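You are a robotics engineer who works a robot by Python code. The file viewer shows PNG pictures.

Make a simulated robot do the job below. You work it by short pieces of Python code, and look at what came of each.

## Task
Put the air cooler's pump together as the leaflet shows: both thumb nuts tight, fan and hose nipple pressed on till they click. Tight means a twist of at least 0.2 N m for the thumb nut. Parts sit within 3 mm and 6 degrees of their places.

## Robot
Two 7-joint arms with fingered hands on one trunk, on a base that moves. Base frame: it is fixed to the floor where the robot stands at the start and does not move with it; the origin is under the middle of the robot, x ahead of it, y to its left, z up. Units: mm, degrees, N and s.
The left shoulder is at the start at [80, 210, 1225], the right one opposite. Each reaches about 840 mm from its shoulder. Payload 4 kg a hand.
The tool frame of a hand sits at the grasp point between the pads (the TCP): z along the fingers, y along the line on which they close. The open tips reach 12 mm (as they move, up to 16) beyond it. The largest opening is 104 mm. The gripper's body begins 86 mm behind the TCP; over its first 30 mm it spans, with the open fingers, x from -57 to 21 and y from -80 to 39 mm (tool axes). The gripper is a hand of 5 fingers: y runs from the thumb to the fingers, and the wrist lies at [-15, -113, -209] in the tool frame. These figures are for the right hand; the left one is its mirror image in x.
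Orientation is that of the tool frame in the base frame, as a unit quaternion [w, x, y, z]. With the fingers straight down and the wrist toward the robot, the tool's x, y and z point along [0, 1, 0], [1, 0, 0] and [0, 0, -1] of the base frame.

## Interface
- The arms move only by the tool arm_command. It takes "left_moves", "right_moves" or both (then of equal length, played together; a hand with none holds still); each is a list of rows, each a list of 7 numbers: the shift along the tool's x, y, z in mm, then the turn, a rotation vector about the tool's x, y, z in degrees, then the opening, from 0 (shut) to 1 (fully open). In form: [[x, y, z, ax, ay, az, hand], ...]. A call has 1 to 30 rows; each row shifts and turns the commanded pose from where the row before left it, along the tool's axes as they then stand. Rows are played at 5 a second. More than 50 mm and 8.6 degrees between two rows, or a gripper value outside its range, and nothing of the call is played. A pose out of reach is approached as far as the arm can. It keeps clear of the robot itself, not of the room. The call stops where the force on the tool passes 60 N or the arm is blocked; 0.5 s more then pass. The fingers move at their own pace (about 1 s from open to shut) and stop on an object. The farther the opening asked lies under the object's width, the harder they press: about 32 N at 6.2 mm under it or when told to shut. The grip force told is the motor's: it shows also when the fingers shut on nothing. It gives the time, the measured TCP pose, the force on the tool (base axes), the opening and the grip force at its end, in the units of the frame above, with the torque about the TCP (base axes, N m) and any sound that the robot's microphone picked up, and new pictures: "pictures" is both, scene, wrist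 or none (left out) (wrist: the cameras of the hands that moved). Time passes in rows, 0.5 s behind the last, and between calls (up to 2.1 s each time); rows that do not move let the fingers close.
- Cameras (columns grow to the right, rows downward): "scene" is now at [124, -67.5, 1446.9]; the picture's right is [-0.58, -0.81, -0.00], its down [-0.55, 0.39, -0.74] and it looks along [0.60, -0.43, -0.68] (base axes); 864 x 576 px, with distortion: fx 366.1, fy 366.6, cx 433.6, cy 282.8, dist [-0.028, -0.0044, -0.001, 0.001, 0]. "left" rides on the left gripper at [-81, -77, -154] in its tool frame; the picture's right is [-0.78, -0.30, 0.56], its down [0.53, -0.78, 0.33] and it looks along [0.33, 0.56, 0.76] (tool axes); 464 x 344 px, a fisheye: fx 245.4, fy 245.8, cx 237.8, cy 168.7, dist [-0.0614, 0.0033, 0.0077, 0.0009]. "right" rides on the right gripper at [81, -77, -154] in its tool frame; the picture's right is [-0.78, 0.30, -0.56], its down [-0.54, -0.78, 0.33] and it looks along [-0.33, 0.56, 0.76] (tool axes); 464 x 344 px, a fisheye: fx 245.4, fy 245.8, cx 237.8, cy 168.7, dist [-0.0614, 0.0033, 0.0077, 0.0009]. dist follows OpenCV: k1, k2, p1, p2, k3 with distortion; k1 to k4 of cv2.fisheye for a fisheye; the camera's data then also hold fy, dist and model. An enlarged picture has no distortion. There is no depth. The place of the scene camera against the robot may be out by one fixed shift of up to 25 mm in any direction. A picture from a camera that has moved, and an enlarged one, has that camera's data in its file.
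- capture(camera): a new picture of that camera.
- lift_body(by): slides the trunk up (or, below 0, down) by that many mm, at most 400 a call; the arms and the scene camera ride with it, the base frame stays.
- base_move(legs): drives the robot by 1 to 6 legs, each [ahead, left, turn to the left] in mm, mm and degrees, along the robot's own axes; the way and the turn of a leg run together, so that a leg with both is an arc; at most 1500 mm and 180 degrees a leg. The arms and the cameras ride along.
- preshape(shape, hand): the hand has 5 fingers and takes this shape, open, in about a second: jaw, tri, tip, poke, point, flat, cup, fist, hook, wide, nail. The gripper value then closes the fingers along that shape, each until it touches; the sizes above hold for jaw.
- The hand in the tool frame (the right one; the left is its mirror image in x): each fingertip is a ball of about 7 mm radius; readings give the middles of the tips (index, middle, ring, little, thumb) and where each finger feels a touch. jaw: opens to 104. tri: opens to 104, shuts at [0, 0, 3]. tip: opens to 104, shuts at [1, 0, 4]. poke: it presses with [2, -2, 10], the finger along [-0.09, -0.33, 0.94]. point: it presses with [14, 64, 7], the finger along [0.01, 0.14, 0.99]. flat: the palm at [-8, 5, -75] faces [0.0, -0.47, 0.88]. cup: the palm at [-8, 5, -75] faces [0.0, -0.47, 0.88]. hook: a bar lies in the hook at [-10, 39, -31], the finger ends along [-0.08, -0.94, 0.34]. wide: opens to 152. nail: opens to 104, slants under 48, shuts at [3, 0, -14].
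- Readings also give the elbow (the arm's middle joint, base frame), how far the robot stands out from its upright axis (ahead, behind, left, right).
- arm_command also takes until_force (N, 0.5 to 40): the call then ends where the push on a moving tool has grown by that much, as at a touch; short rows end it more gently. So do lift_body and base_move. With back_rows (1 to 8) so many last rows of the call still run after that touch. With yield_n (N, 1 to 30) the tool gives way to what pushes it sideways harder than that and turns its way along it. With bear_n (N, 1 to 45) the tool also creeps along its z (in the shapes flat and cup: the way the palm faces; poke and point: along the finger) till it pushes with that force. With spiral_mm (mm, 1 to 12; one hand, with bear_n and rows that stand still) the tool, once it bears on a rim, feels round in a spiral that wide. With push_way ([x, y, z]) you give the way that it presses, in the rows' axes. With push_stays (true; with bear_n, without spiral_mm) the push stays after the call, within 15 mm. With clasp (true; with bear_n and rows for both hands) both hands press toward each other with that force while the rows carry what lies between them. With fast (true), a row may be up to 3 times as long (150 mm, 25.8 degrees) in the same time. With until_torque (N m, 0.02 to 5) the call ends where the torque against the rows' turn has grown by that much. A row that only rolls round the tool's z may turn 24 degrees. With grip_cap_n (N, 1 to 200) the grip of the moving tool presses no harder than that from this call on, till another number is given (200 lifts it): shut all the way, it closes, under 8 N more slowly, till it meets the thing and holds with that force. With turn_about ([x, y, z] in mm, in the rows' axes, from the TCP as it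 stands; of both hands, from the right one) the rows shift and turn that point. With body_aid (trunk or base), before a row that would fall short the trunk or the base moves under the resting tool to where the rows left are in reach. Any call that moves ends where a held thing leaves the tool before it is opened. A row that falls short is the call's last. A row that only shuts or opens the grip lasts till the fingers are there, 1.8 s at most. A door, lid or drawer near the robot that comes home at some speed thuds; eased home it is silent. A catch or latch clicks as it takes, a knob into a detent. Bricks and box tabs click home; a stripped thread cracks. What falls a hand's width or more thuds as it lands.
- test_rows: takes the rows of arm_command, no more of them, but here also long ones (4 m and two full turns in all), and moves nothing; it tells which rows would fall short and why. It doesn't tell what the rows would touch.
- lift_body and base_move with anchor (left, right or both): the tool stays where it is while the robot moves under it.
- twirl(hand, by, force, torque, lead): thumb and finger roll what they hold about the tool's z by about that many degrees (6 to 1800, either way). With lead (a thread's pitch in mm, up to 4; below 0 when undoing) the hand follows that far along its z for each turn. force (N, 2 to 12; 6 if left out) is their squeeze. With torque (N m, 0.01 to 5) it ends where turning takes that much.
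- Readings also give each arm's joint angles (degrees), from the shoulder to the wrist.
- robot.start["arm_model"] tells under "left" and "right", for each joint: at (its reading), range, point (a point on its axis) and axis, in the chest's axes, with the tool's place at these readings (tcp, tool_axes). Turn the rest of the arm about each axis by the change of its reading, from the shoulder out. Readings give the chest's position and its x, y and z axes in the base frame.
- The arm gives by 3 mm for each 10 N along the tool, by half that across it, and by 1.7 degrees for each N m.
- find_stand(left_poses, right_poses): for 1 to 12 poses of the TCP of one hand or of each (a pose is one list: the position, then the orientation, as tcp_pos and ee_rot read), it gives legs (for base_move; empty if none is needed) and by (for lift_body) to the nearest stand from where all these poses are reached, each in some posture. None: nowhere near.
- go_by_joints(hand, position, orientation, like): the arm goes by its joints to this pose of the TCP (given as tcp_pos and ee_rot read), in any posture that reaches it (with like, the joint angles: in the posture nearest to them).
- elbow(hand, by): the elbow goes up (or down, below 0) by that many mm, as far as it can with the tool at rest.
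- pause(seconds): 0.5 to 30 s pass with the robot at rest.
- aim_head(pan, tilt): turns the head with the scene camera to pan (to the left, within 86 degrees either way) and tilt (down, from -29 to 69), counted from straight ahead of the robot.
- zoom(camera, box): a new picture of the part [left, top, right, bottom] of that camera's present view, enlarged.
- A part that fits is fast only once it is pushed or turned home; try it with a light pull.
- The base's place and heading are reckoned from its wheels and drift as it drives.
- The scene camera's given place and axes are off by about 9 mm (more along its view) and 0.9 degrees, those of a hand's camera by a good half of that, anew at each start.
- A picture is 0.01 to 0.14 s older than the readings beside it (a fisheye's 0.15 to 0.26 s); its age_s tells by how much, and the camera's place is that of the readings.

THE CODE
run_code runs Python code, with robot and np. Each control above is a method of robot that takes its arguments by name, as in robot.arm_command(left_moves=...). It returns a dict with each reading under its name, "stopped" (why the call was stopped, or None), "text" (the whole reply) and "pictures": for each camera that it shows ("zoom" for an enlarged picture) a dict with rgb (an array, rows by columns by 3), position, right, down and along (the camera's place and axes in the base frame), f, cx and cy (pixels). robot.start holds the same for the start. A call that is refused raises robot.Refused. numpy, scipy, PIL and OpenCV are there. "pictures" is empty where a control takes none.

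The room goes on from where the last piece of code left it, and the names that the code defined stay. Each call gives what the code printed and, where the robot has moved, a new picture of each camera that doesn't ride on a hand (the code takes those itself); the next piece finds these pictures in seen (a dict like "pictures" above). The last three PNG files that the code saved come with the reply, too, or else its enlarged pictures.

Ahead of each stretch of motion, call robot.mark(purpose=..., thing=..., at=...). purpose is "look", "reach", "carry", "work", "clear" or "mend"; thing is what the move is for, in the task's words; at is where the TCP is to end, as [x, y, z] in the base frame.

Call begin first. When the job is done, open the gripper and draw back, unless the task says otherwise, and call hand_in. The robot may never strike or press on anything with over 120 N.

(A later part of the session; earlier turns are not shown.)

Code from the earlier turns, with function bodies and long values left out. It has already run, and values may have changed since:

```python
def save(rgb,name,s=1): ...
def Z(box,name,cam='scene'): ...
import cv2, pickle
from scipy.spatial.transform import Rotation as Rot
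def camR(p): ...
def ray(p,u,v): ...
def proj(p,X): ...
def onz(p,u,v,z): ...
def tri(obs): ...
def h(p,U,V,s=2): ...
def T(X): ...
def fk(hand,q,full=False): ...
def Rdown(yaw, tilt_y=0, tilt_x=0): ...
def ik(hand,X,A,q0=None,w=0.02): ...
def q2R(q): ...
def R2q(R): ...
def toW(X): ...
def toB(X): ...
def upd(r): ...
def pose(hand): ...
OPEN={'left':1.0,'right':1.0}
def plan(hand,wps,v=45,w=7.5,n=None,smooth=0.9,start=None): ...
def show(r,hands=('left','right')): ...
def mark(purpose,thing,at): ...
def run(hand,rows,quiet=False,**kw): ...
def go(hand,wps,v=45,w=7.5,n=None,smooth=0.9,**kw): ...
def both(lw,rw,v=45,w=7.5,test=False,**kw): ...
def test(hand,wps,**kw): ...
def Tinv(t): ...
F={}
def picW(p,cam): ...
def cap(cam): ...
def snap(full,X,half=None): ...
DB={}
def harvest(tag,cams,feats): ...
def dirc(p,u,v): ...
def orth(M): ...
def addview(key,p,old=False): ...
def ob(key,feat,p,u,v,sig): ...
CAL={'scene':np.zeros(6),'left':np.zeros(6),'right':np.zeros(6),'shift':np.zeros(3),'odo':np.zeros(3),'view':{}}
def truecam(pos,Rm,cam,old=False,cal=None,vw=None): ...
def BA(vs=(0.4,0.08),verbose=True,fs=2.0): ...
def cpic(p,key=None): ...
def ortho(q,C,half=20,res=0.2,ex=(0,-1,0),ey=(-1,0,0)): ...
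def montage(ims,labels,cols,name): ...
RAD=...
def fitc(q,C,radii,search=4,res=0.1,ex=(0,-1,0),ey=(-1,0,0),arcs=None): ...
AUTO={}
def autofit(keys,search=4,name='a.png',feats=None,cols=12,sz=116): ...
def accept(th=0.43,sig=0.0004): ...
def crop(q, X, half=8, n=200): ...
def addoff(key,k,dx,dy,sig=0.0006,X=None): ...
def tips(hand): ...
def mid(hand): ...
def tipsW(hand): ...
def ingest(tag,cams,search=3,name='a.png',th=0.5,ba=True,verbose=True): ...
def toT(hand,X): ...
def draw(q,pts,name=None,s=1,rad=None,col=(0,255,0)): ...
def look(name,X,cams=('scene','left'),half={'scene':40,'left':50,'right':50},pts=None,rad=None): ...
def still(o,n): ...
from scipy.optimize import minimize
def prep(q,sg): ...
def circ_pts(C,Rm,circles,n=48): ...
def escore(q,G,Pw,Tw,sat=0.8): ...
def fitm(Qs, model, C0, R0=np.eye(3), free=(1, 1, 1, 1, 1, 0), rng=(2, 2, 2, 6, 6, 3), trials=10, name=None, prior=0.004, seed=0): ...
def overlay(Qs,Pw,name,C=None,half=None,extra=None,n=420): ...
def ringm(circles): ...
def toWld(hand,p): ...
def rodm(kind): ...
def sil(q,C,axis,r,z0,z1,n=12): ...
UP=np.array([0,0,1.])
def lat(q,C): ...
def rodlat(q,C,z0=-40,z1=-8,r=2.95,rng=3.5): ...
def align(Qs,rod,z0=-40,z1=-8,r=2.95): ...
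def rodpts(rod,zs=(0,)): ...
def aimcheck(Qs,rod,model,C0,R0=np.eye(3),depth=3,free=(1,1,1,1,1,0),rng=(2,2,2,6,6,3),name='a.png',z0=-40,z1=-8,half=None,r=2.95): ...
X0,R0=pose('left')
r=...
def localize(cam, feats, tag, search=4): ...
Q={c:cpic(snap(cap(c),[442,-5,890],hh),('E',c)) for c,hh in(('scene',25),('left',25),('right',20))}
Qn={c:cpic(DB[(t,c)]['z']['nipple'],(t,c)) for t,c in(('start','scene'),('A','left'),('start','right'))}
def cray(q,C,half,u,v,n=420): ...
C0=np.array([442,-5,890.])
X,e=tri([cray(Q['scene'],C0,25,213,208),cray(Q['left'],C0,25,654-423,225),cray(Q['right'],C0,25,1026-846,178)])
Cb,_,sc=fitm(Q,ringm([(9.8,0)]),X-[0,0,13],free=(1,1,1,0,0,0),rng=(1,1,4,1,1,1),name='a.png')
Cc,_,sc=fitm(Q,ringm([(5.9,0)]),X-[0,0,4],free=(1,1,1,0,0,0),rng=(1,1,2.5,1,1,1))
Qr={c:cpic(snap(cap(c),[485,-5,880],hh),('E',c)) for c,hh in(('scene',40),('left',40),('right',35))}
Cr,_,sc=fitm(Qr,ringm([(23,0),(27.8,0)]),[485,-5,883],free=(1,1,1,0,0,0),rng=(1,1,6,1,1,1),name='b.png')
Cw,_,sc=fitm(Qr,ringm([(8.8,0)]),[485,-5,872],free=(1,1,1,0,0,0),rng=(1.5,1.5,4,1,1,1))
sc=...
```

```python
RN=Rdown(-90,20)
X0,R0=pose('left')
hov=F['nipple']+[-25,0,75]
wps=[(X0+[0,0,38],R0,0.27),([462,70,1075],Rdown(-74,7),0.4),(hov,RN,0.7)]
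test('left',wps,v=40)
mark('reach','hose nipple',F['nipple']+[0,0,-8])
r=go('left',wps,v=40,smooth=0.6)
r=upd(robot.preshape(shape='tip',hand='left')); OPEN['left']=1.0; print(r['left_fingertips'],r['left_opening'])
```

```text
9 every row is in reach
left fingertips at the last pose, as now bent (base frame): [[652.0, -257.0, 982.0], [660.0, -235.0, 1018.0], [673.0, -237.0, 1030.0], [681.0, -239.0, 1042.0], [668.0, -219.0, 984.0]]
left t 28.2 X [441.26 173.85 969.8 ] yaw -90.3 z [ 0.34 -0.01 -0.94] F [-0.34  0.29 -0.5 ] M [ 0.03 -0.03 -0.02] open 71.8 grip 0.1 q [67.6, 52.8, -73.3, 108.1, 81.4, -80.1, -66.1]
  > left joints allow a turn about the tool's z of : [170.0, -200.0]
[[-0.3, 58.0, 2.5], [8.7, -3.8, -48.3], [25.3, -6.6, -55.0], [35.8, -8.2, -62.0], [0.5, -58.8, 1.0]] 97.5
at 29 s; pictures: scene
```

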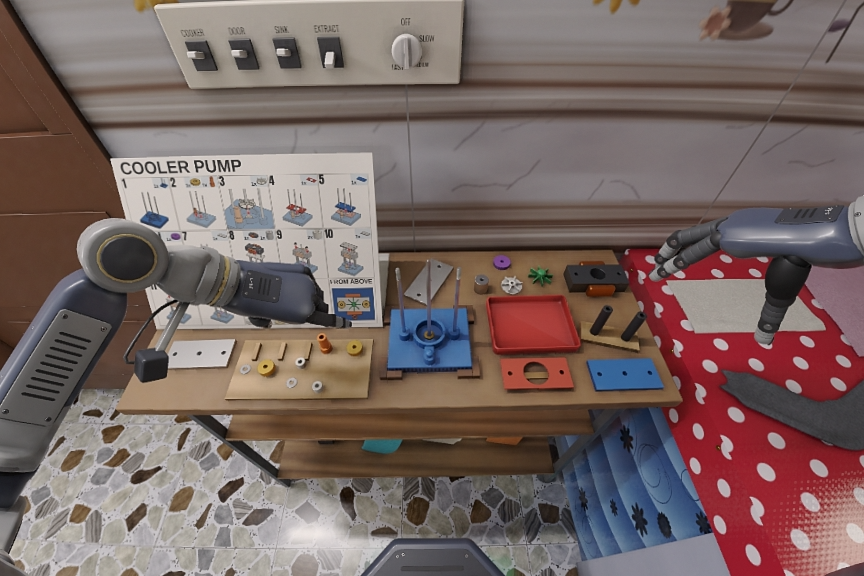

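```python
mt=np.array([-0.5,0,3.5])
G=F['nipple']+[0,0,11]
r=go('left',[(G-RN@mt,RN,0.32)],v=25)
print(tips('left'))
def check(hand,k,cams=None,name='a.png',search=5,half=None,rad=None):
    cams=cams or ('scene',hand); out={}
    Q=look(None,F[k],cams=cams,half=half or {'scene':40,'left':55,'right':55}); ims=[]
    for c,q in Q.items():
        X,sc,ov=fitc(q,F[k],rad or RAD[k],search); out[c]=X; print(c,k,X,'d',(X-F[k])[:2],'sc %.2f'%sc,'tool',toT(hand,X))
        th=np.linspace(0,2*np.pi,24,endpoint=False); rr=max(rad or RAD[k])
        im=draw(dict(q,rgb=draw(q,tipsW(hand)[[0,4]],rad=7)),X+np.c_[rr*np.cos(th),rr*np.sin(th),0*th],col=(255,0,255))
        if c=='scene': im=cv2.resize(im[:,144:720],(464,464),interpolation=cv2.INTER_AREA)
        ims.append(im)
    montage(ims,list(Q),len(ims),name); return out
o=check('left','nipple')
```

```text
left t 32.9 X [467.14 175.06 909.6 ] yaw -89.7 z [ 0.34  0.01 -0.94] F [ 0.17 -0.15  0.1 ] M [ 0.    0.   -0.01] open 38.8 grip 2.6 q [66.2, 47.3, -77.6, 99.7, 75.8, -74.9, -73.9]
  > left joints allow a turn about the tool's z of : [180.0, -190.0]
[[  0.1  23.9   3.9]
 [  8.7  -3.8 -48.3]
 [ 25.3  -6.6 -55. ]
 [ 35.8  -8.2 -62. ]
 [  0.3 -27.2   2.9]]
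scene nipple [466.85 175.34 895.64] d [ 0.  -0.1] sc 0.62 tool [-5.02 -0.2  13.03]
left nipple [466.45 175.04 895.64] d [-0.4 -0.4] sc 0.67 tool [-5.4   0.1  12.89]
at 33 s; pictures: scene, a.png
```

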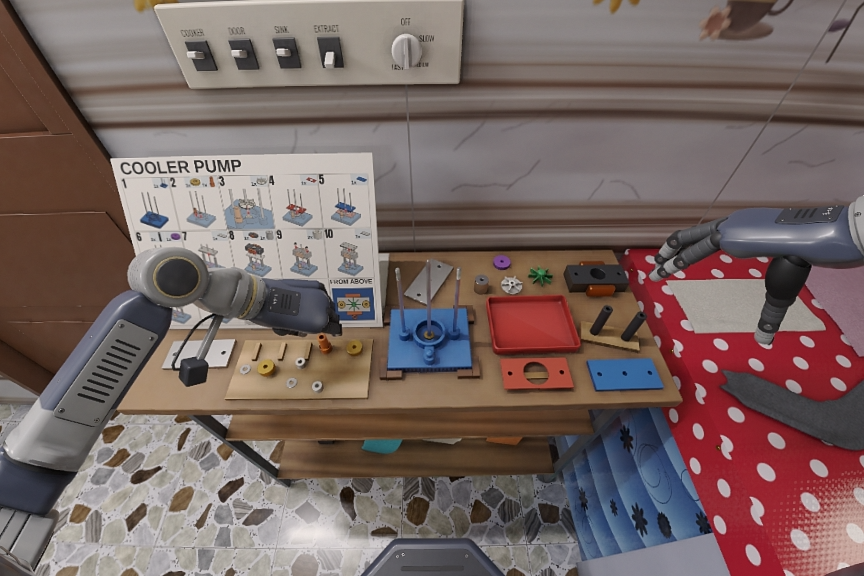

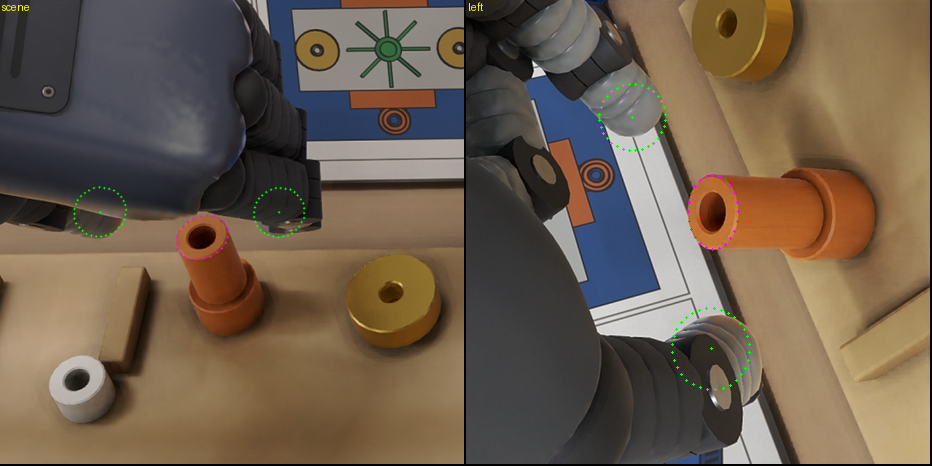

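```python
X0,R0=pose('left')
rows=plan('left',[(X0+[-0.9,0,-22.5],R0,0.27)],v=9)+still(0,1)
r=run('left',rows,grip_cap_n=25)
print(tips('left')[[0,4]])
Xg,Rg=pose('left')
Q=look(None,F['nipple']-[0,0,18],cams=('scene','left'),half={'scene':35,'left':50})
def nipm(q=None):
    def m(C,Rm): return circ_pts(C,Rm,[(4,0),(7.4,0),(9.9,-26.3),(9.9,-39.4)])
    return m
C,Rm,sc=fitm(Q,nipm(),F['nipple'],rng=(1.5,1.5,1.5,4,4,1),name='a.png'); print(C,Rm[:,2].round(3),sc,toT('left',C))
```

```text
left t 35.6 X [464.89 176.28 887.8 ] yaw -89.7 z [ 0.34  0.01 -0.94] F [-0.45  0.03 -0.5 ] M [-0.01 -0.03 -0.02] open 8.1 grip 25.2 q [68.0, 45.3, -80.5, 98.0, 74.6, -72.7, -76.8]
  > left_touch : [[-0.5, 7.0, 3.6], None, None, None, [1.4, -6.3, 2.5]]
  > left joints allow a turn about the tool's z of : [190.0, -190.0]
[[ -1.1  11.1   4.1]
 [  1.1 -10.8   1.8]]
[466.54 175.8  898.13] [ 0.   -0.09  1.  ] [0.2, 0.48] [ 5.07  0.42 -9.16]
at 36 s; pictures: scene, a.png
```

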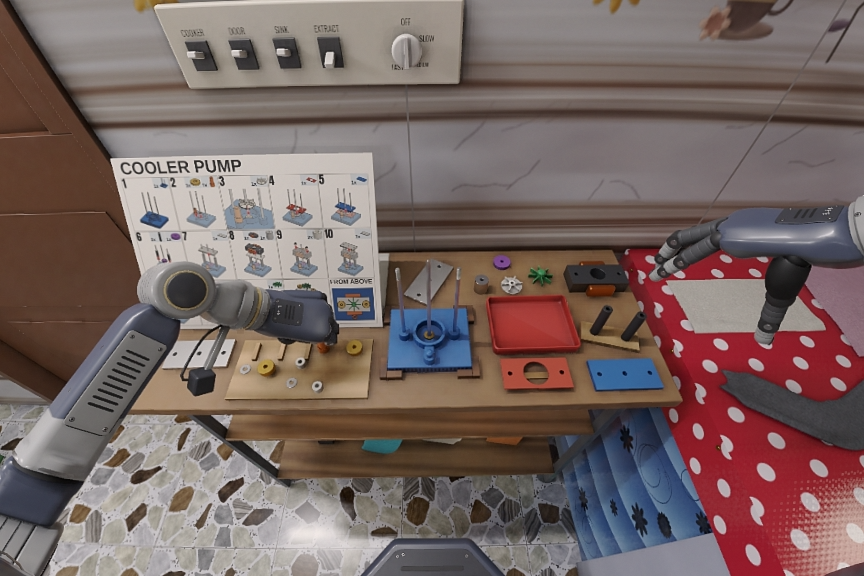

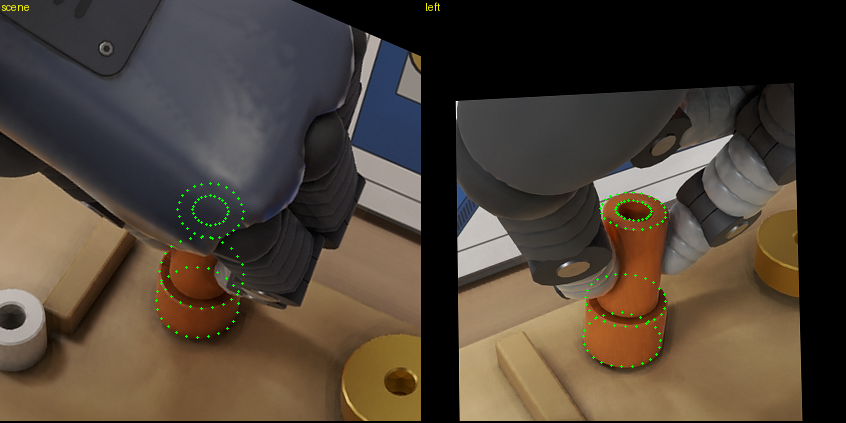

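```python
def level(Rtool,axis):
    a=np.array(axis)/np.linalg.norm(axis); v=np.cross(a,UP); s=np.linalg.norm(v)
    return (Rot.from_rotvec(v/s*np.arcsin(s)).as_matrix() if s>1e-9 else np.eye(3))@Rtool
hp=toT('left',C-39.5*Rm[:,2]); hax=Rg.T@Rm[:,2]
RN2=level(Rg,Rm[:,2])
tgt=F['stub']+[-0.5,0,9]-RN2@hp; print(tgt)
wps=[(Xg+[-4,0,40],Rg,0),([428,110,955],RN2,0),(tgt+[-6,12,14],RN2,0),(tgt,RN2,0)]
test('left',wps,v=30)
mark('carry','hose nipple',tgt-[0,0,21])
r=go('left',wps,v=30,smooth=0.7)
Q=look('a.png',F['stub']+[0,0,18],cams=('scene','left','right'),half={'scene':35,'left':55,'right':30})
```

```text
[435.66  -5.71 935.95]
10 every row is in reach
left fingertips at the last pose, as now bent (base frame): [[586.0, -415.0, 933.0], [584.0, -393.0, 988.0], [597.0, -394.0, 1002.0], [606.0, -396.0, 1011.0], [596.0, -395.0, 934.0]]
left t 38.0 X [435.35  -6.49 936.4 ] yaw -89.6 z [ 0.34 -0.07 -0.94] F [ 0.05  0.13 -0.3 ] M [-0.03 -0.01  0.  ] open 8.0 grip 25.2 q [41.2, 45.2, -78.9, 108.1, 57.9, -65.7, -41.8]
  > left_touch : [[-1.3, 6.6, 4.9], None, None, None, [0.1, -5.8, 2.3]]
  > left joints allow a turn about the tool's z of : [190.0, -140.0]
at 38 s; pictures: scene, a.png
```

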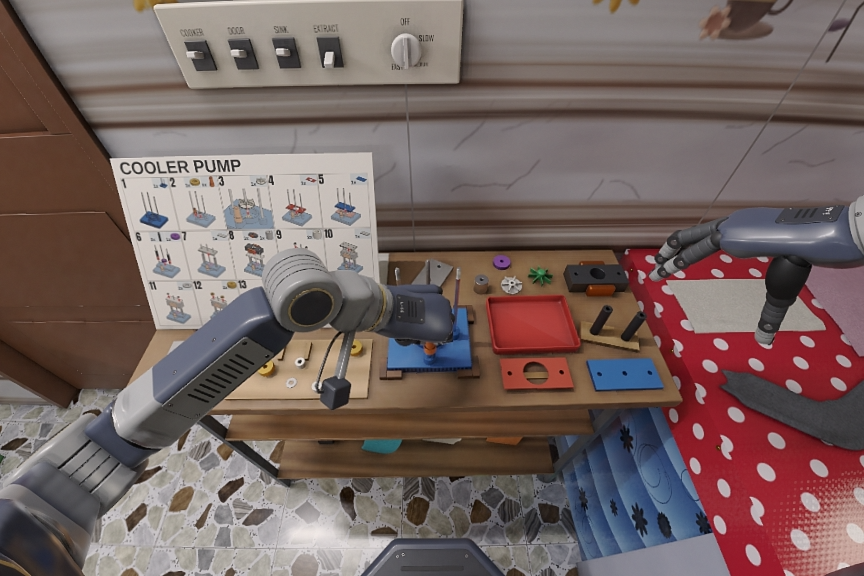

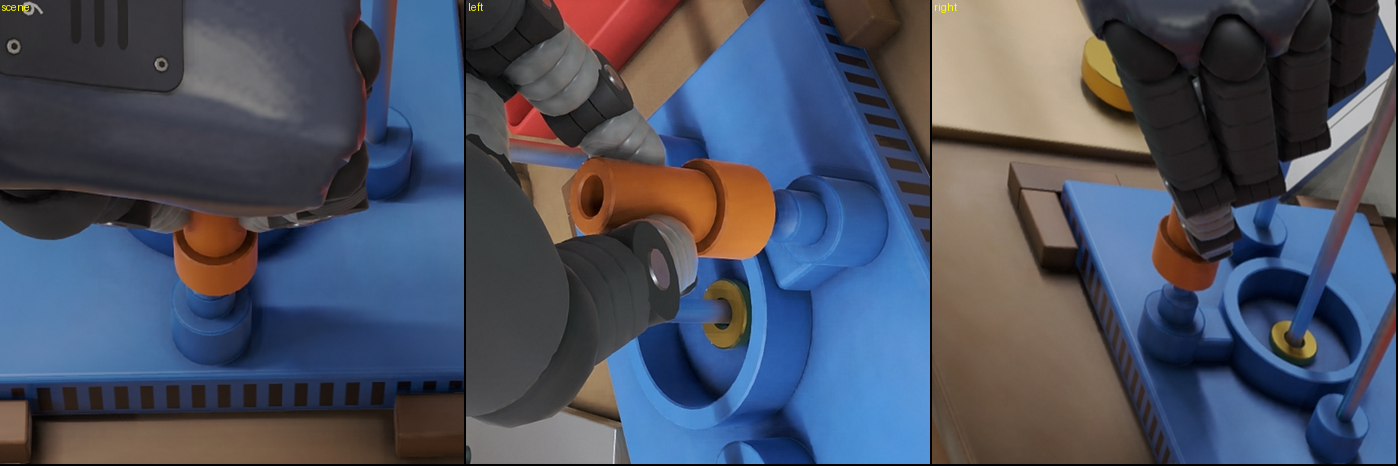

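```python
def cylm(circles=(),cyls=(),fronts=(),lines=()):
    # circles: full (r,dz or offset); cyls: (r,z0,z1) silhouettes; fronts: (r,dz) near half only; lines: (p0,p1)
    def m(C,Rm,q):
        Ps=[];Ts=[]; ax=Rm[:,2]
        if len(circles): a,b=circ_pts(C,Rm,circles); Ps.append(a);Ts.append(b)
        d=q['position']-C; d=d-(d@ax)*ax; d/=np.linalg.norm(d); s=np.cross(ax,d)
        th=np.linspace(-1.5,1.5,28)
        for r_,dz in fronts:
            Ps.append(C+dz*ax+r_*(np.cos(th)[:,None]*d+np.sin(th)[:,None]*s)); Ts.append(-np.sin(th)[:,None]*d+np.cos(th)[:,None]*s)
        for r_,z0,z1 in cyls:
            a,b=sil(q,C,ax,r_,z0,z1,max(4,int(abs(z1-z0)/1.2))); Ps.append(a);Ts.append(b)
        for p0,p1 in lines:
            p0=np.array(p0,float);p1=np.array(p1,float);n=int(np.linalg.norm(p1-p0)/2)+2
            Ps.append(C+np.linspace(p0,p1,n)@Rm.T); Ts.append(np.tile(Rm@(p1-p0)/np.linalg.norm(p1-p0),(n,1)))
        return np.vstack(Ps),np.vstack(Ts)
    return m
def fitm(Qs,model,C0,R0=np.eye(3),free=(1,1,1,1,1,0),rng=(2,2,2,6,6,3),trials=8,name=None,prior=0.004,seed=0,axes=None,half=None):
    fr=np.array(free,bool); rng=np.array(rng,float); qs=list(Qs.values()); rs=np.random.RandomState(seed); A=np.eye(3) if axes is None else axes
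    def PR(x):
        p=np.zeros(6);p[fr]=x*rng[fr]; return np.array(C0)+A@p[:3],Rot.from_rotvec(np.radians(p[3:])).as_matrix()@R0
    mmpx=[np.linalg.norm(np.array(C0)-q['position'])/q['f'] for q in qs]
    Gs=[[prep(q,max(0.9,s/m)) for q,m in zip(qs,mmpx)] for s in(0.45,0.16)]
    def f(x,l):
        C,Rm=PR(x); return -np.mean([escore(q,G,*model(C,Rm,q)) for q,G in zip(qs,Gs[l])])+prior*np.sum(x**2)
    n=fr.sum(); cand=[np.zeros(n)]+list(rs.uniform(-1,1,(trials*70,n))); cand.sort(key=lambda x:f(x,0)); best=[]
    for x in cand[:trials]:
        s=minimize(f,x,args=(0,),method='Nelder-Mead',options=dict(initial_simplex=np.vstack([x,x+0.2*np.eye(n)]),maxfev=250,xatol=0.02,fatol=1e-3)); best.append((s.fun,s.x))
    best.sort(key=lambda a:a[0]); out=[]
    for _,x in best[:3]:
        s=minimize(f,x,args=(1,),method='Nelder-Mead',options=dict(initial_simplex=np.vstack([x,x+0.1*np.eye(n)]),maxfev=400,xatol=0.005,fatol=1e-4)); out.append((s.fun,s.x))
    out.sort(key=lambda a:a[0]); C,Rm=PR(out[0][1])
    scs=[round(float(escore(q,G,*model(C,Rm,q))),2) for q,G in zip(qs,Gs[1])]
    if name: over(Qs,[(model,C,Rm)],name,half=half)
    return C,Rm,scs
def over(Qs,items,name,C=None,half=None,n=440,step=2):
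    q0=list(Qs.values())[0]; allp=np.vstack([m(c,r,q0)[0] for m,c,r in items]); C=(allp.min(0)+allp.max(0))/2 if C is None else np.array(C,float)
    half=half or (np.linalg.norm(allp-C,axis=1).max()+5); ims=[]
    for c,q in Qs.items():
        im,ex,ey=crop(q,C,half,n); d=np.cross(ex,ey); o=q['position']
        for (m,cc,rr),col in zip(items,[(0,255,0),(255,0,255),(0,255,255),(255,255,0)]):
            for X in m(cc,rr,q)[0][::step]:
                Y=o+(X-o)*((C-o)@d)/((X-o)@d); cv2.circle(im,(int(round(((Y-C)@ex/half+1)*n/2)),int(round(((Y-C)@ey/half+1)*n/2))),1,col,-1)
        ims.append(im)
    montage(ims,list(Qs),len(ims),name)
def viewaxes(q,C):
    d=np.array(C)-q['position']; d/=np.linalg.norm(d); ex=np.cross(d,UP); ex/=np.linalg.norm(ex); return np.c_[ex,np.cross(d,ex),d]
def align2(Qs,model,C,rng=2.5,free=(1,1,0,0,0,0),R0=np.eye(3)):
    out={}
    for c,q in Qs.items():
        A=viewaxes(q,C); Ci,_,sc=fitm({c:q},model,C,R0,free=free,rng=(rng,rng,1,1,1,1),trials=4,axes=A)
        q2=dict(q); q2['position']=q['position']-(Ci-C); out[c]=q2; print('  ref in',c,((Ci-C)@A)[:2],sc,end=';')
    print(); return out
I3=np.eye(3)
bossm=cylm(circles=[(9.9,0)],cyls=[(10,-15,0),(6,0,9)],fronts=[(10,-15.7),(6,0)])
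Cb=np.array([437.7,-5.4,885.8])
Qa=align2(Q,bossm,Cb)
nipM=cylm(circles=[(9.9,13.2),(4,39.4),(7.4,39.4)],cyls=[(10,0.5,13),(7.5,14,39)],fronts=[(9.9,0),(7.5,13.4)])
X0,R0=pose('left')
C,Rm,sc=fitm(Qa,nipM,toWld('left',hp),rng=(2.5,2.5,2.5,5,5,1)); print('mouth',C,C-F['stub'],Rm[:,2].round(3),sc)
over(Qa,[(nipM,C,Rm),(bossm,Cb,I3)],'a.png')
```

```text
ref in scene [-0.05 -0.23] [0.44];  ref in left [ 0.41 -0.04] [0.55];  ref in right [ 1.01 -0.01] [0.48];
mouth [436.63  -4.75 907.88] [-1.15  0.52 10.09] [-0.02  0.01  1.  ] [0.11, 0.63, 0.3]
at 38 s; pictures: a.png
```

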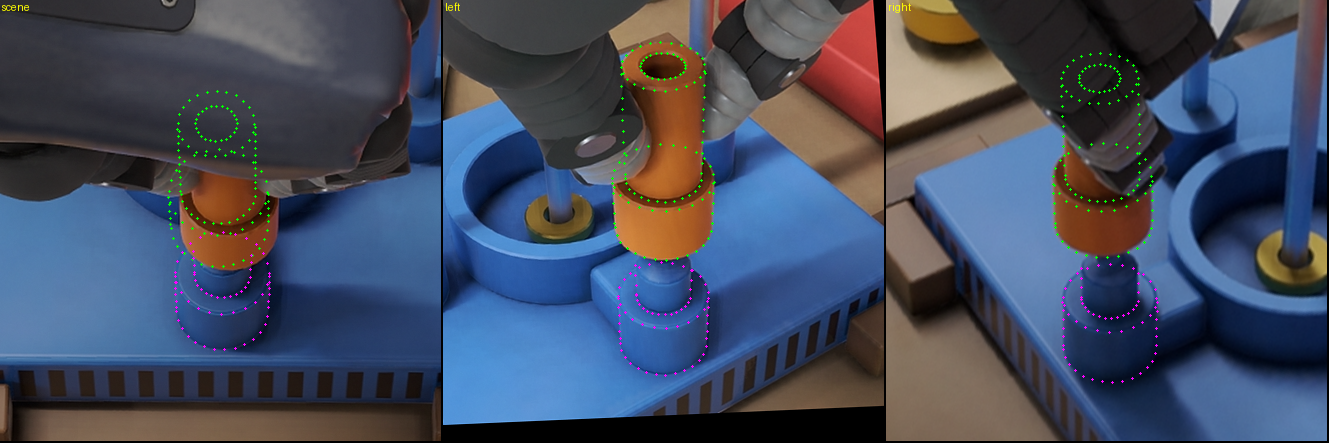

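```python
r=upd(robot.pause(seconds=0.5)); show(r,['left'])
Q=look(None,F['stub']+[0,0,18],cams=('scene','left','right'),half={'scene':35,'left':55,'right':30})
print({c:q['age_s'] for c,q in Q.items()})
Qa=align2(Q,bossm,Cb)
C,Rm,sc=fitm(Qa,nipM,C+[0,-1,-1],rng=(2.5,2.5,2.5,5,5,1)); print('mouth',C,C-F['stub'],Rm[:,2].round(3),sc)
over(Qa,[(nipM,C,Rm),(bossm,Cb,I3)],'a.png')
```

```text
left t 38.5 X [435.24  -6.22 936.5 ] yaw -89.6 z [ 0.34 -0.07 -0.94] F [0.  0.  0.2] M [0. 0. 0.] open 8.1 grip 24.9 q [41.3, 45.2, -78.9, 108.1, 57.9, -65.6, -41.9]
  > left_mean force : [-0.3, 0.15, -0.15]
  > left_touch : [[-1.4, 7.5, 4.2], None, None, None, [-1.3, -5.9, 3.0]]
  > right_mean force : [0.1, -0.21, 0.34]
{'scene': 0.03, 'left': 0.21, 'right': 0.2}
  ref in scene [-0.07 -0.15] [0.43];  ref in left [-1.22 -0.01] [0.53];  ref in right [1.16 0.04] [0.5];
mouth [436.15  -7.1  906.43] [-1.62 -1.83  8.64] [0.01 0.02 1.  ] [0.33, 0.61, 0.33]
at 39 s; pictures: scene, a.png
```

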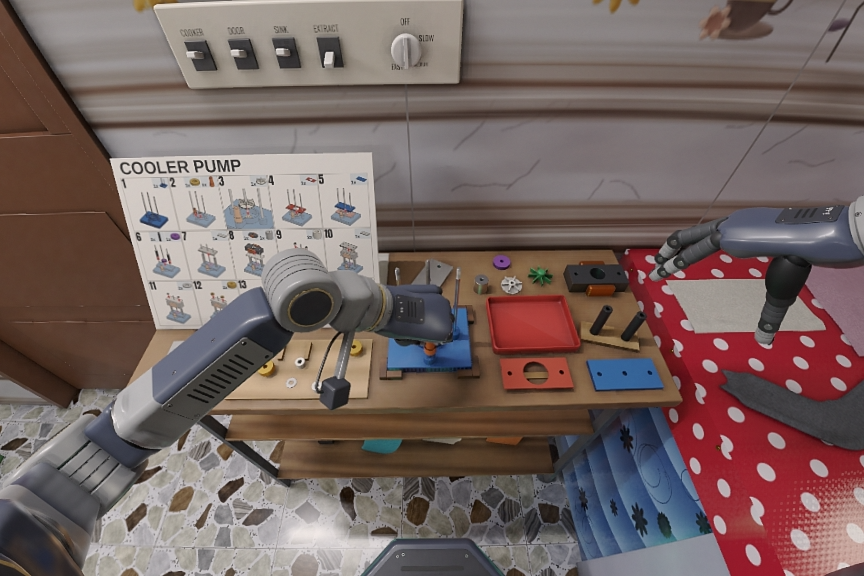

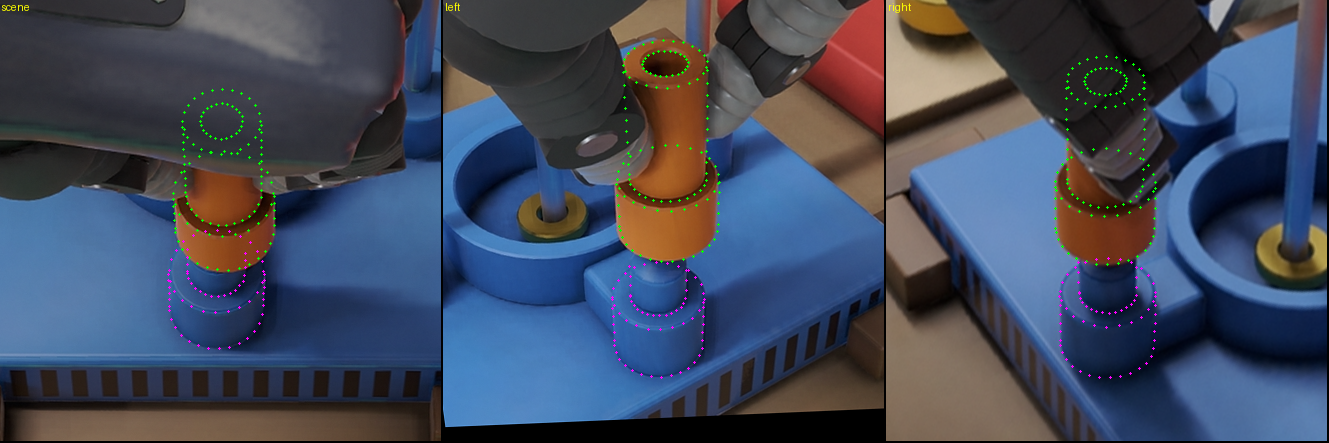

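```python
X0,R0=pose('left')
mark('work','hose nipple',X0+[1.5,1.7,-20.6])
r=go('left',[(X0+[1.5,1.7,-3],R0,0),(X0+[1.5,1.7,-24],R0,0)],v=3,smooth=0.3,until_force=5)
print(pose('left')[0]-X0)
```

```text
left t 41.1 X [436.1   -4.66 914.9 ] yaw -89.6 z [ 0.35 -0.07 -0.94] F [0.66 0.5  2.4 ] M [ 0.05  0.06 -0.01] open 7.8 grip 24.7 q [43.0, 42.7, -81.1, 106.4, 56.7, -63.6, -44.8]
STOPPED: stopped in row 10 (left hand): the force on the tool changed by as much as was asked; the commanded pose now lies on the row's line, as far along as the tool got
  > left_touch : [[-1.0, 8.5, 4.0], None, None, None, [-0.6, -5.9, 3.6]]
  > left joints allow a turn about the tool's z of : [190.0, -230.0]
  > heard : snap
  > stopped in row 10 (left hand) : the force on the tool changed by as much as was asked; the commanded pose now lies on the row's line, as far along as the tool got
[  0.86   1.56 -21.6 ]
at 41 s; pictures: scene
```

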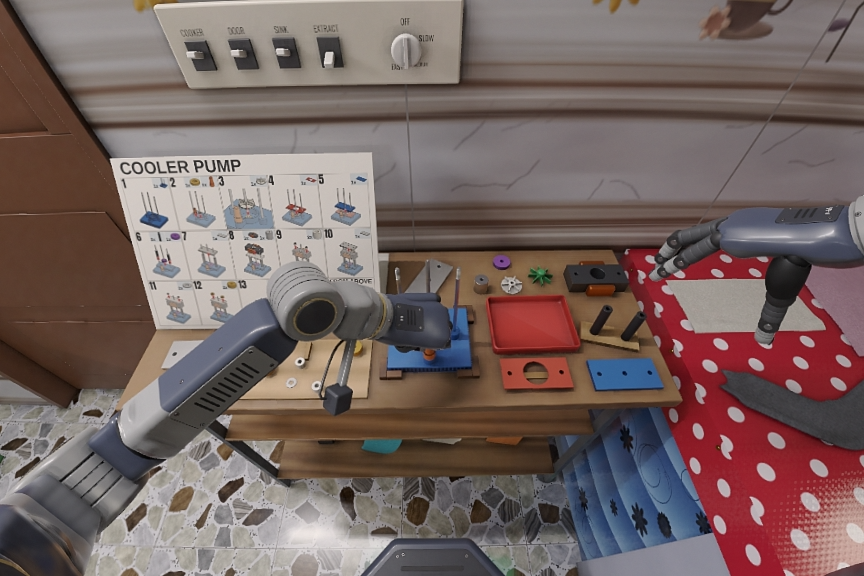

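```python
Q=look(None,F['stub']+[0,0,0],cams=('scene','left','right'),half={'scene':30,'left':50,'right':25})
Qa=align2(Q,cylm(cyls=[(10,-15,-2)],fronts=[(10,-15.7)]),Cb)
C,Rm,sc=fitm(Qa,nipM,Cb,rng=(1.5,1.5,2.5,4,4,1)); print('mouth',C,C-Cb,Rm[:,2].round(3),sc)
over(Qa,[(nipM,C,Rm)],'a.png',step=4,half=32,C=Cb+[0,0,12])
```

```text
ref in scene [ 0.04 -0.  ] [0.64];  ref in left [-0.67  0.36] [0.65];  ref in right [0.8  1.21] [0.49];
mouth [437.96  -5.45 887.02] [ 0.26 -0.05  1.22] [0. 0. 1.] [0.29, 0.58, 0.29]
at 41 s; pictures: a.png
```

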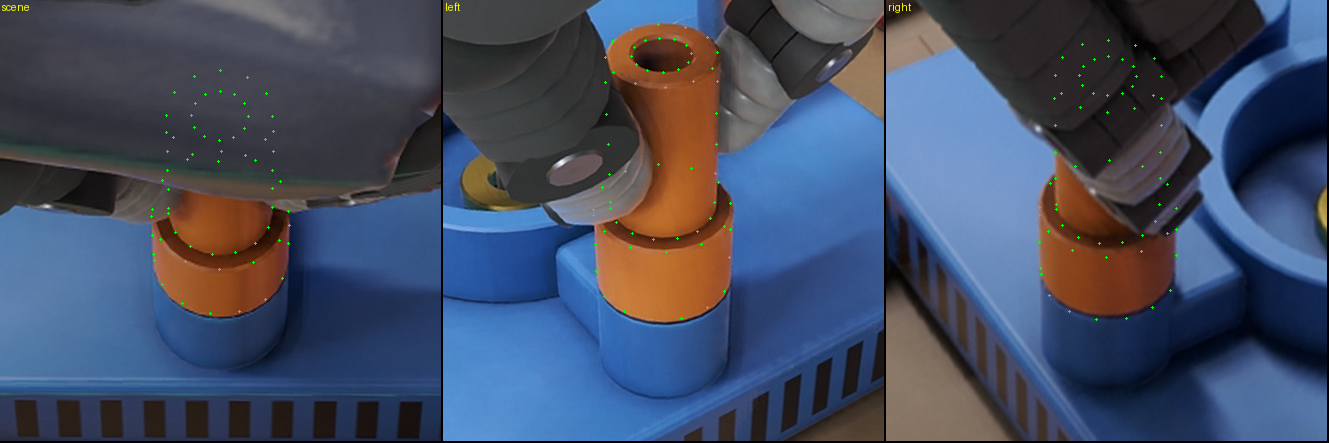

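```python
def dz(hand,d,n,o=None,extra=0):
    X0,R0=pose(hand); v=R0.T@np.array(d if np.ndim(d) else [0,0,d],float)/n; o=OPEN[hand] if o is None else o
    return [[float(v[0]),float(v[1]),float(v[2]),0,0,0,o] for _ in range(n)]+still(o,extra)
r=run('left',dz('left',-7,4),until_force=10)
Fz=r['left_contact_force'][2]
r=run('left',dz('left',max(Fz,0)*0.35+1.5,2,extra=3))
Q=look(None,F['stub']+[0,0,0],cams=('scene','left','right'),half={'scene':30,'left':50,'right':25})
over(Q,[(cylm(fronts=[(10,-15.7)]),Cb,I3)],'a.png',step=4,half=32,C=Cb+[0,0,12])
```

```text
left t 42.7 X [435.93  -4.51 914.5 ] yaw -89.7 z [ 0.35 -0.08 -0.94] F [-0.33 -0.25  4.  ] M [-0.    0.03  0.02] open 7.9 grip 25.1 q [43.1, 42.5, -81.1, 106.3, 56.8, -63.6, -45.0]
STOPPED: stopped in row 4 (left hand): the force on the tool changed by as much as was asked; the commanded pose now lies on the row's line, as far along as the tool got
  > left_touch : [[-1.3, 8.2, 3.9], None, None, None, [0.4, -6.8, 3.2]]
  > left joints allow a turn about the tool's z of : [190.0, -230.0]
  > stopped in row 4 (left hand) : the force on the tool changed by as much as was asked; the commanded pose now lies on the row's line, as far along as the tool got
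left t 44.1 X [436.08  -4.88 915.2 ] yaw -89.5 z [ 0.34 -0.07 -0.94] F [-0.32  1.27 -0.6 ] M [ 0.03 -0.02  0.02] open 7.8 grip 24.8 q [42.8, 42.6, -81.0, 106.4, 56.6, -63.8, -44.6]
  > left_mean force : [0.62, 0.59, -0.23]
  > left_touch : [[-1.1, 8.4, 4.0], None, None, None, [-1.1, -6.0, 3.0]]
  > right_mean force : [-0.03, 0.23, -0.39]
  > left joints allow a turn about the tool's z of : [190.0, -230.0]
at 44 s; pictures: scene, a.png
```

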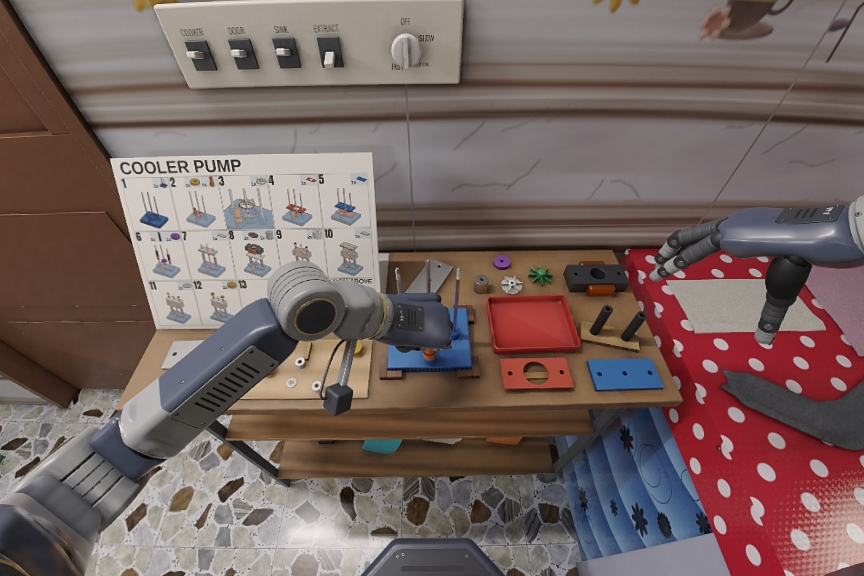

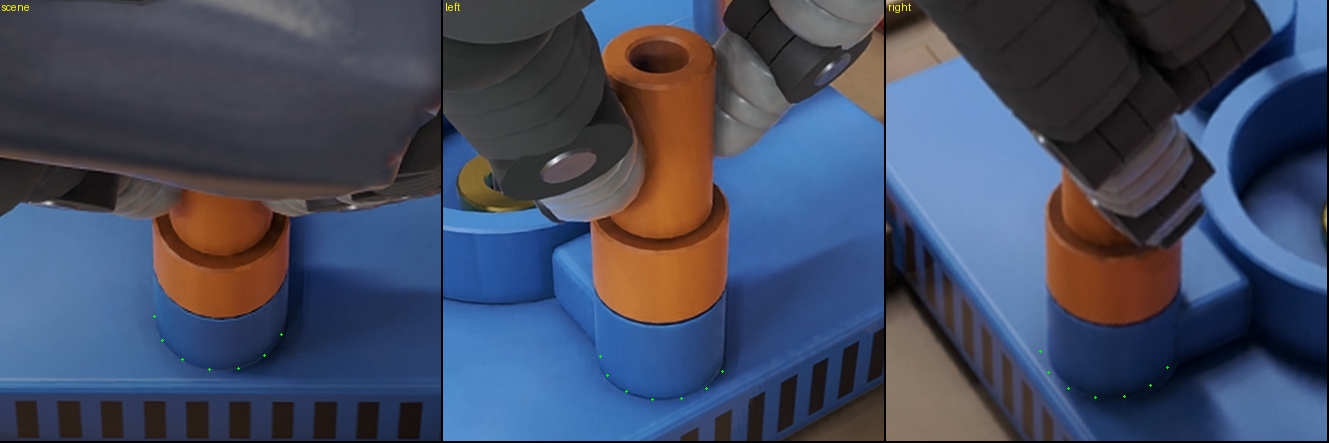

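```python
r=run('left',dz('left',2.2,2,extra=3))
Q=look(None,F['stub']+[0,0,0],cams=('scene','left','right'),half={'scene':30,'left':50,'right':25})
over(Q,[(cylm(fronts=[(10,-15.7)]),Cb,I3)],'a.png',step=4,half=32,C=Cb+[0,0,12])
```

```text
left t 45.5 X [435.98  -5.14 918.6 ] yaw -89.5 z [ 0.34 -0.07 -0.94] F [ 1.52 -0.01 -5.1 ] M [ 0.05 -0.04 -0.02] open 7.9 grip 24.7 q [42.8, 42.8, -80.8, 106.6, 56.7, -64.0, -44.5]
  > left_mean force : [0.66, 0.41, -4.69]
  > left_touch : [[-1.0, 8.2, 3.7], None, None, None, [-1.1, -5.9, 2.6]]
  > right_mean force : [-0.12, -0.21, -0.08]
  > left joints allow a turn about the tool's z of : [190.0, -230.0]
at 46 s; pictures: scene, a.png
```

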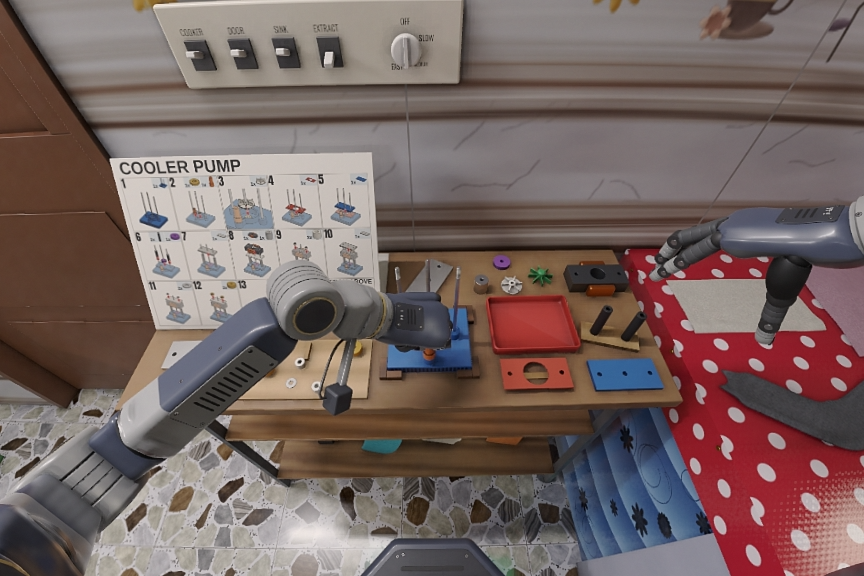

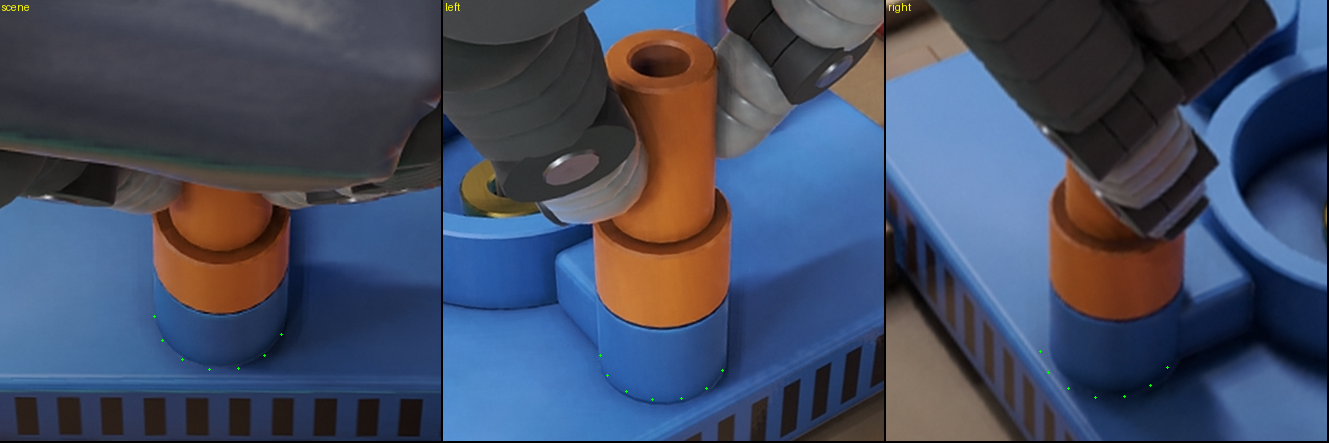

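```python
def dbq(k,keys): return {t+c[0]:cpic(DB[(t,c)]['z'][k],(t,c)) for t,c in keys}
Qi=dbq('imp',[('A','scene'),('A','right'),('E','left'),('start','scene')])
print(F['imp'],F['slinger'],F['rotor'])
def impm(R_=21,ht=0,hd=-6):
    ls=[]
    for i in range(6):
        a=np.radians(60*i); e=np.array([np.cos(a),np.sin(a),0]); n=np.array([-e[1],e[0],0])
        for sg in(-1,1): ls.append((e*7.5+sg*n*0.9+[0,0,ht],e*R_+sg*n*0.9+[0,0,ht]))
    return cylm(lines=ls)
Ci,Ri,sc=fitm(Qi,impm(20),F['imp'],Rot.from_euler('z',30,degrees=True).as_matrix(),free=(0,0,1,0,0,1),rng=(1,1,3,1,1,15)); print('vanes',Ci,np.degrees(np.arctan2(Ri[1,0],Ri[0,0])),sc)
for r_ in(19.5,20,20.5,21):
    Cd,_,sc=fitm(Qi,cylm(circles=[(r_,0)]),F['imp']-[0,0,7],free=(0,0,1,0,0,0),rng=(1,1,3,1,1,1),trials=3); print(r_,Cd,sc)
over(Qi,[(impm(20),Ci,Ri),(cylm(circles=[(20,0)]),Cd,I3)],'a.png',half=28,n=350)
fs_=cap('scene'); q=cpic(snap(fs_,[600,-190,860],75))
im=ortho(q,[600,-200,858],130,0.3).copy()
for t in range(-120,121,20):
    p=int((t+130)/0.3); cv2.putText(im,str(-200-t),(p-14,12),0,0.35,(255,255,0)); cv2.putText(im,str(600-t),(2,p+4),0,0.35,(255,255,0)); im[14:20,p]=255; im[p,28:34]=255
save(im,'b.png')
```

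```text
[ 614.97 -170.61  860.51] [ 676.82 -158.09  858.52] [ 606.77 -106.85  879.77]
vanes [ 614.97 -170.61  859.71] 34.173144515229666 [0.77, 0.75, 0.73, 0.76]
19.5 [ 614.97 -170.61  850.2 ] [0.35, 0.37, 0.28, 0.41]
20 [ 614.97 -170.61  853.13] [0.31, 0.36, 0.32, 0.41]
20.5 [ 614.97 -170.61  852.63] [0.66, 0.64, 0.47, 0.65]
21 [ 614.97 -170.61  852.6 ] [0.8, 0.77, 0.67, 0.71]
at 46 s; pictures: a.png, b.png
```

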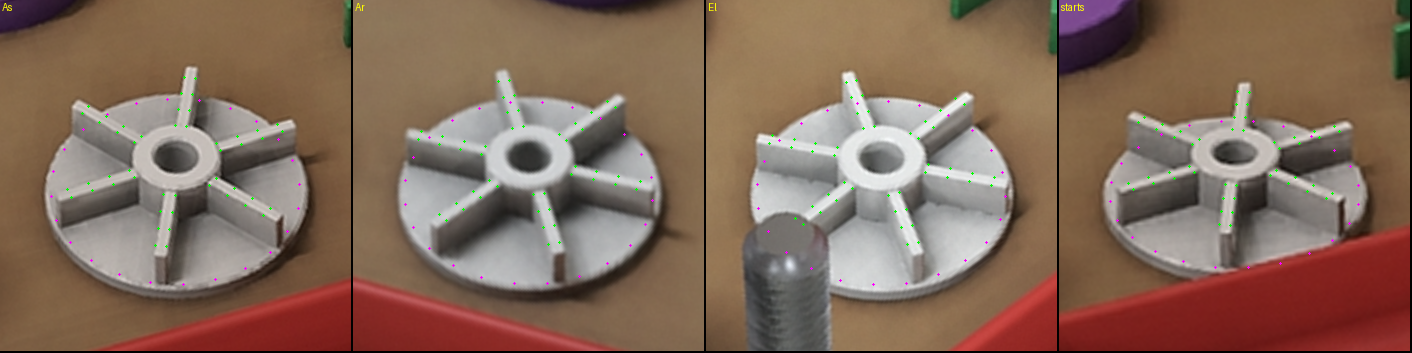

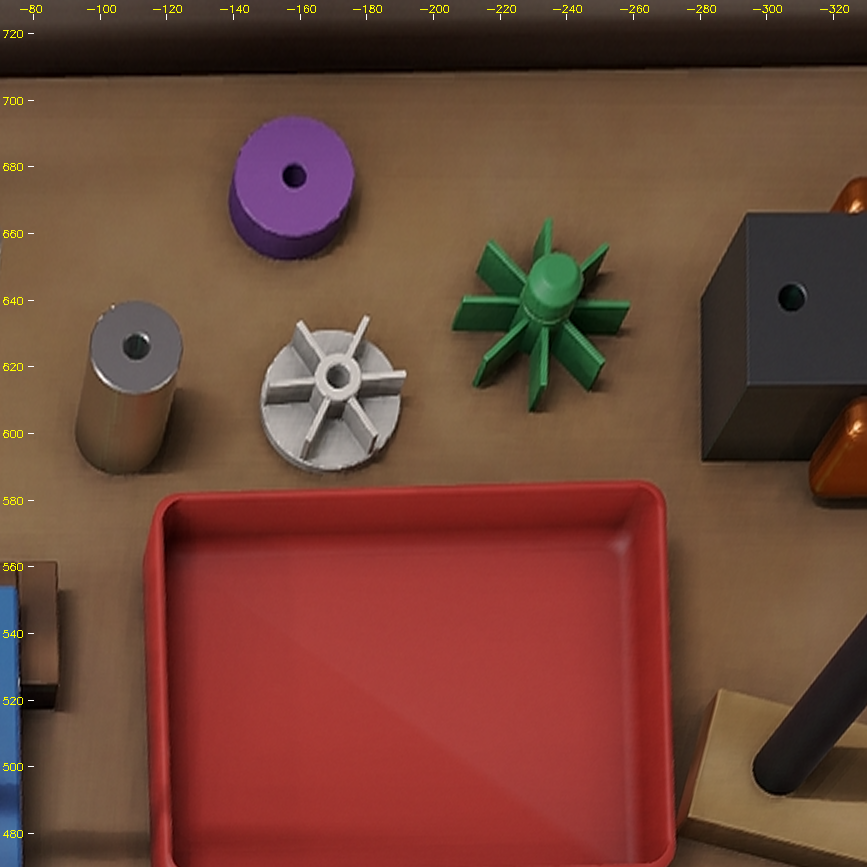

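```python
mark('clear','hose nipple',[400,215,1050])
r=run('left',dz('left',-2.6,2)+still(0.27,1))
r=upd(robot.preshape(shape='tip',hand='right')); OPEN['right']=1.0; print(r['right_fingertips'])
X0,R0=pose('left')
RI=Rdown(64.2); mtR=np.array([0.5,0,3.5])
G=np.r_[F['imp'][:2],860.8+16]
lw=[(X0+[-14,0,28],R0,0.27),([405,70,985],Rdown(-82,12),0.3),([400,215,1050],Rdown(-68),0.3)]
rw=[([540,-225,1010],Rdown(58),0.5),(G-RI@mtR+[-4,-3,35],RI,0.32),(G-RI@mtR,RI,0.32)]
both(lw,rw,v=35,test=True)
def both(lw,rw,v=45,w=7.5,test=False,hold=2,**kw):
    n=max(len(plan('left',lw,v,w)),len(plan('right',rw,v,w)))
    a=plan('left',lw,v,w,n);b=plan('right',rw,v,w,n); a+=still(a[-1][6],hold); b+=still(b[-1][6],hold)
    if test: print(n,robot.test_rows(left_moves=a,right_moves=b)['text']); return
    r=upd(robot.arm_command(left_moves=a,right_moves=b,**kw));OPEN['left']=a[-1][6];OPEN['right']=b[-1][6];show(r);return r
def go(hand,wps,v=45,w=7.5,n=None,smooth=0.9,hold=0,**kw):
    rows=plan(hand,wps,v,w,n,smooth); return run(hand,rows+still(rows[-1][6],hold),**kw)
mark('reach','impeller',G-RI@mtR-[0,0,16])
r=both(lw,rw,v=35)
o=check('right','imp'); print(tips('right'))
```

```text
left t 47.4 X [436.75  -5.68 916.3 ] yaw -89.6 z [ 0.34 -0.07 -0.94] F [0.04 0.67 0.2 ] M [-0.01 -0.01  0.04] open 28.4 grip 0.0 q [42.9, 42.7, -80.9, 106.3, 56.8, -63.8, -44.8]
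  > left joints allow a turn about the tool's z of : [190.0, -230.0]
[[-0.1, 58.7, 2.2], [-9.2, -3.2, -42.2], [-25.1, -7.4, -52.0], [-35.3, -9.3, -56.8], [-0.1, -58.9, 1.9]]
13 every row is in reach
left fingertips at the last pose, as now bent (base frame): [[644.0, -209.0, 1047.0], [654.0, -183.0, 1098.0], [670.0, -180.0, 1106.0], [681.0, -179.0, 1113.0], [645.0, -165.0, 1048.0]]
right fingertips at the last pose, as now bent (base frame): [[737.0, -589.0, 878.0], [696.0, -636.0, 927.0], [704.0, -650.0, 934.0], [710.0, -660.0, 941.0], [648.0, -666.0, 878.0]]
left t 52.9 X [ 401.07  214.26 1050.5 ] yaw -68.1 z [-0. -0. -1.] F [-0.34  1.05 -0.3 ] M [0.02 0.02 0.  ] open 30.3 grip 0.1 q [65.4, 60.5, -55.6, 108.9, 91.0, -98.5, -32.1]
right t 52.9 X [ 618.91 -170.19  878.9 ] yaw 63.8 z [-0. -0. -1.] F [-0.04  0.09  0.8 ] M [ 0.03 -0.05  0.01] open 35.1 grip 0.2 q [32.0, 61.6, -65.1, 53.2, 82.3, -67.3, -55.1]
  > left_mean force : [0.01, 0.25, -0.05]
  > right_mean force : [0.21, 0.03, 0.13]
  > left joints allow a turn about the tool's z of : [130.0, -140.0]
  > right joints allow a turn about the tool's z of : [170.0, -40.0]
scene imp [ 614.87 -170.71  860.51] d [-0.1 -0.1] sc 0.66 tool [ 3.41 -2.22 18.39]
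right imp [ 614.57 -170.61  860.51] d [-0.4  0. ] sc 0.63 tool [ 3.72 -2.26 18.39]
[[ -0.2  24.    4. ]
 [ -9.2  -3.2 -47. ]
 [-24.5  -7.1 -55.3]
 [-36.7  -8.1 -61.6]
 [ -0.1 -26.    2.4]]
at 53 s; pictures: scene, a.png
```

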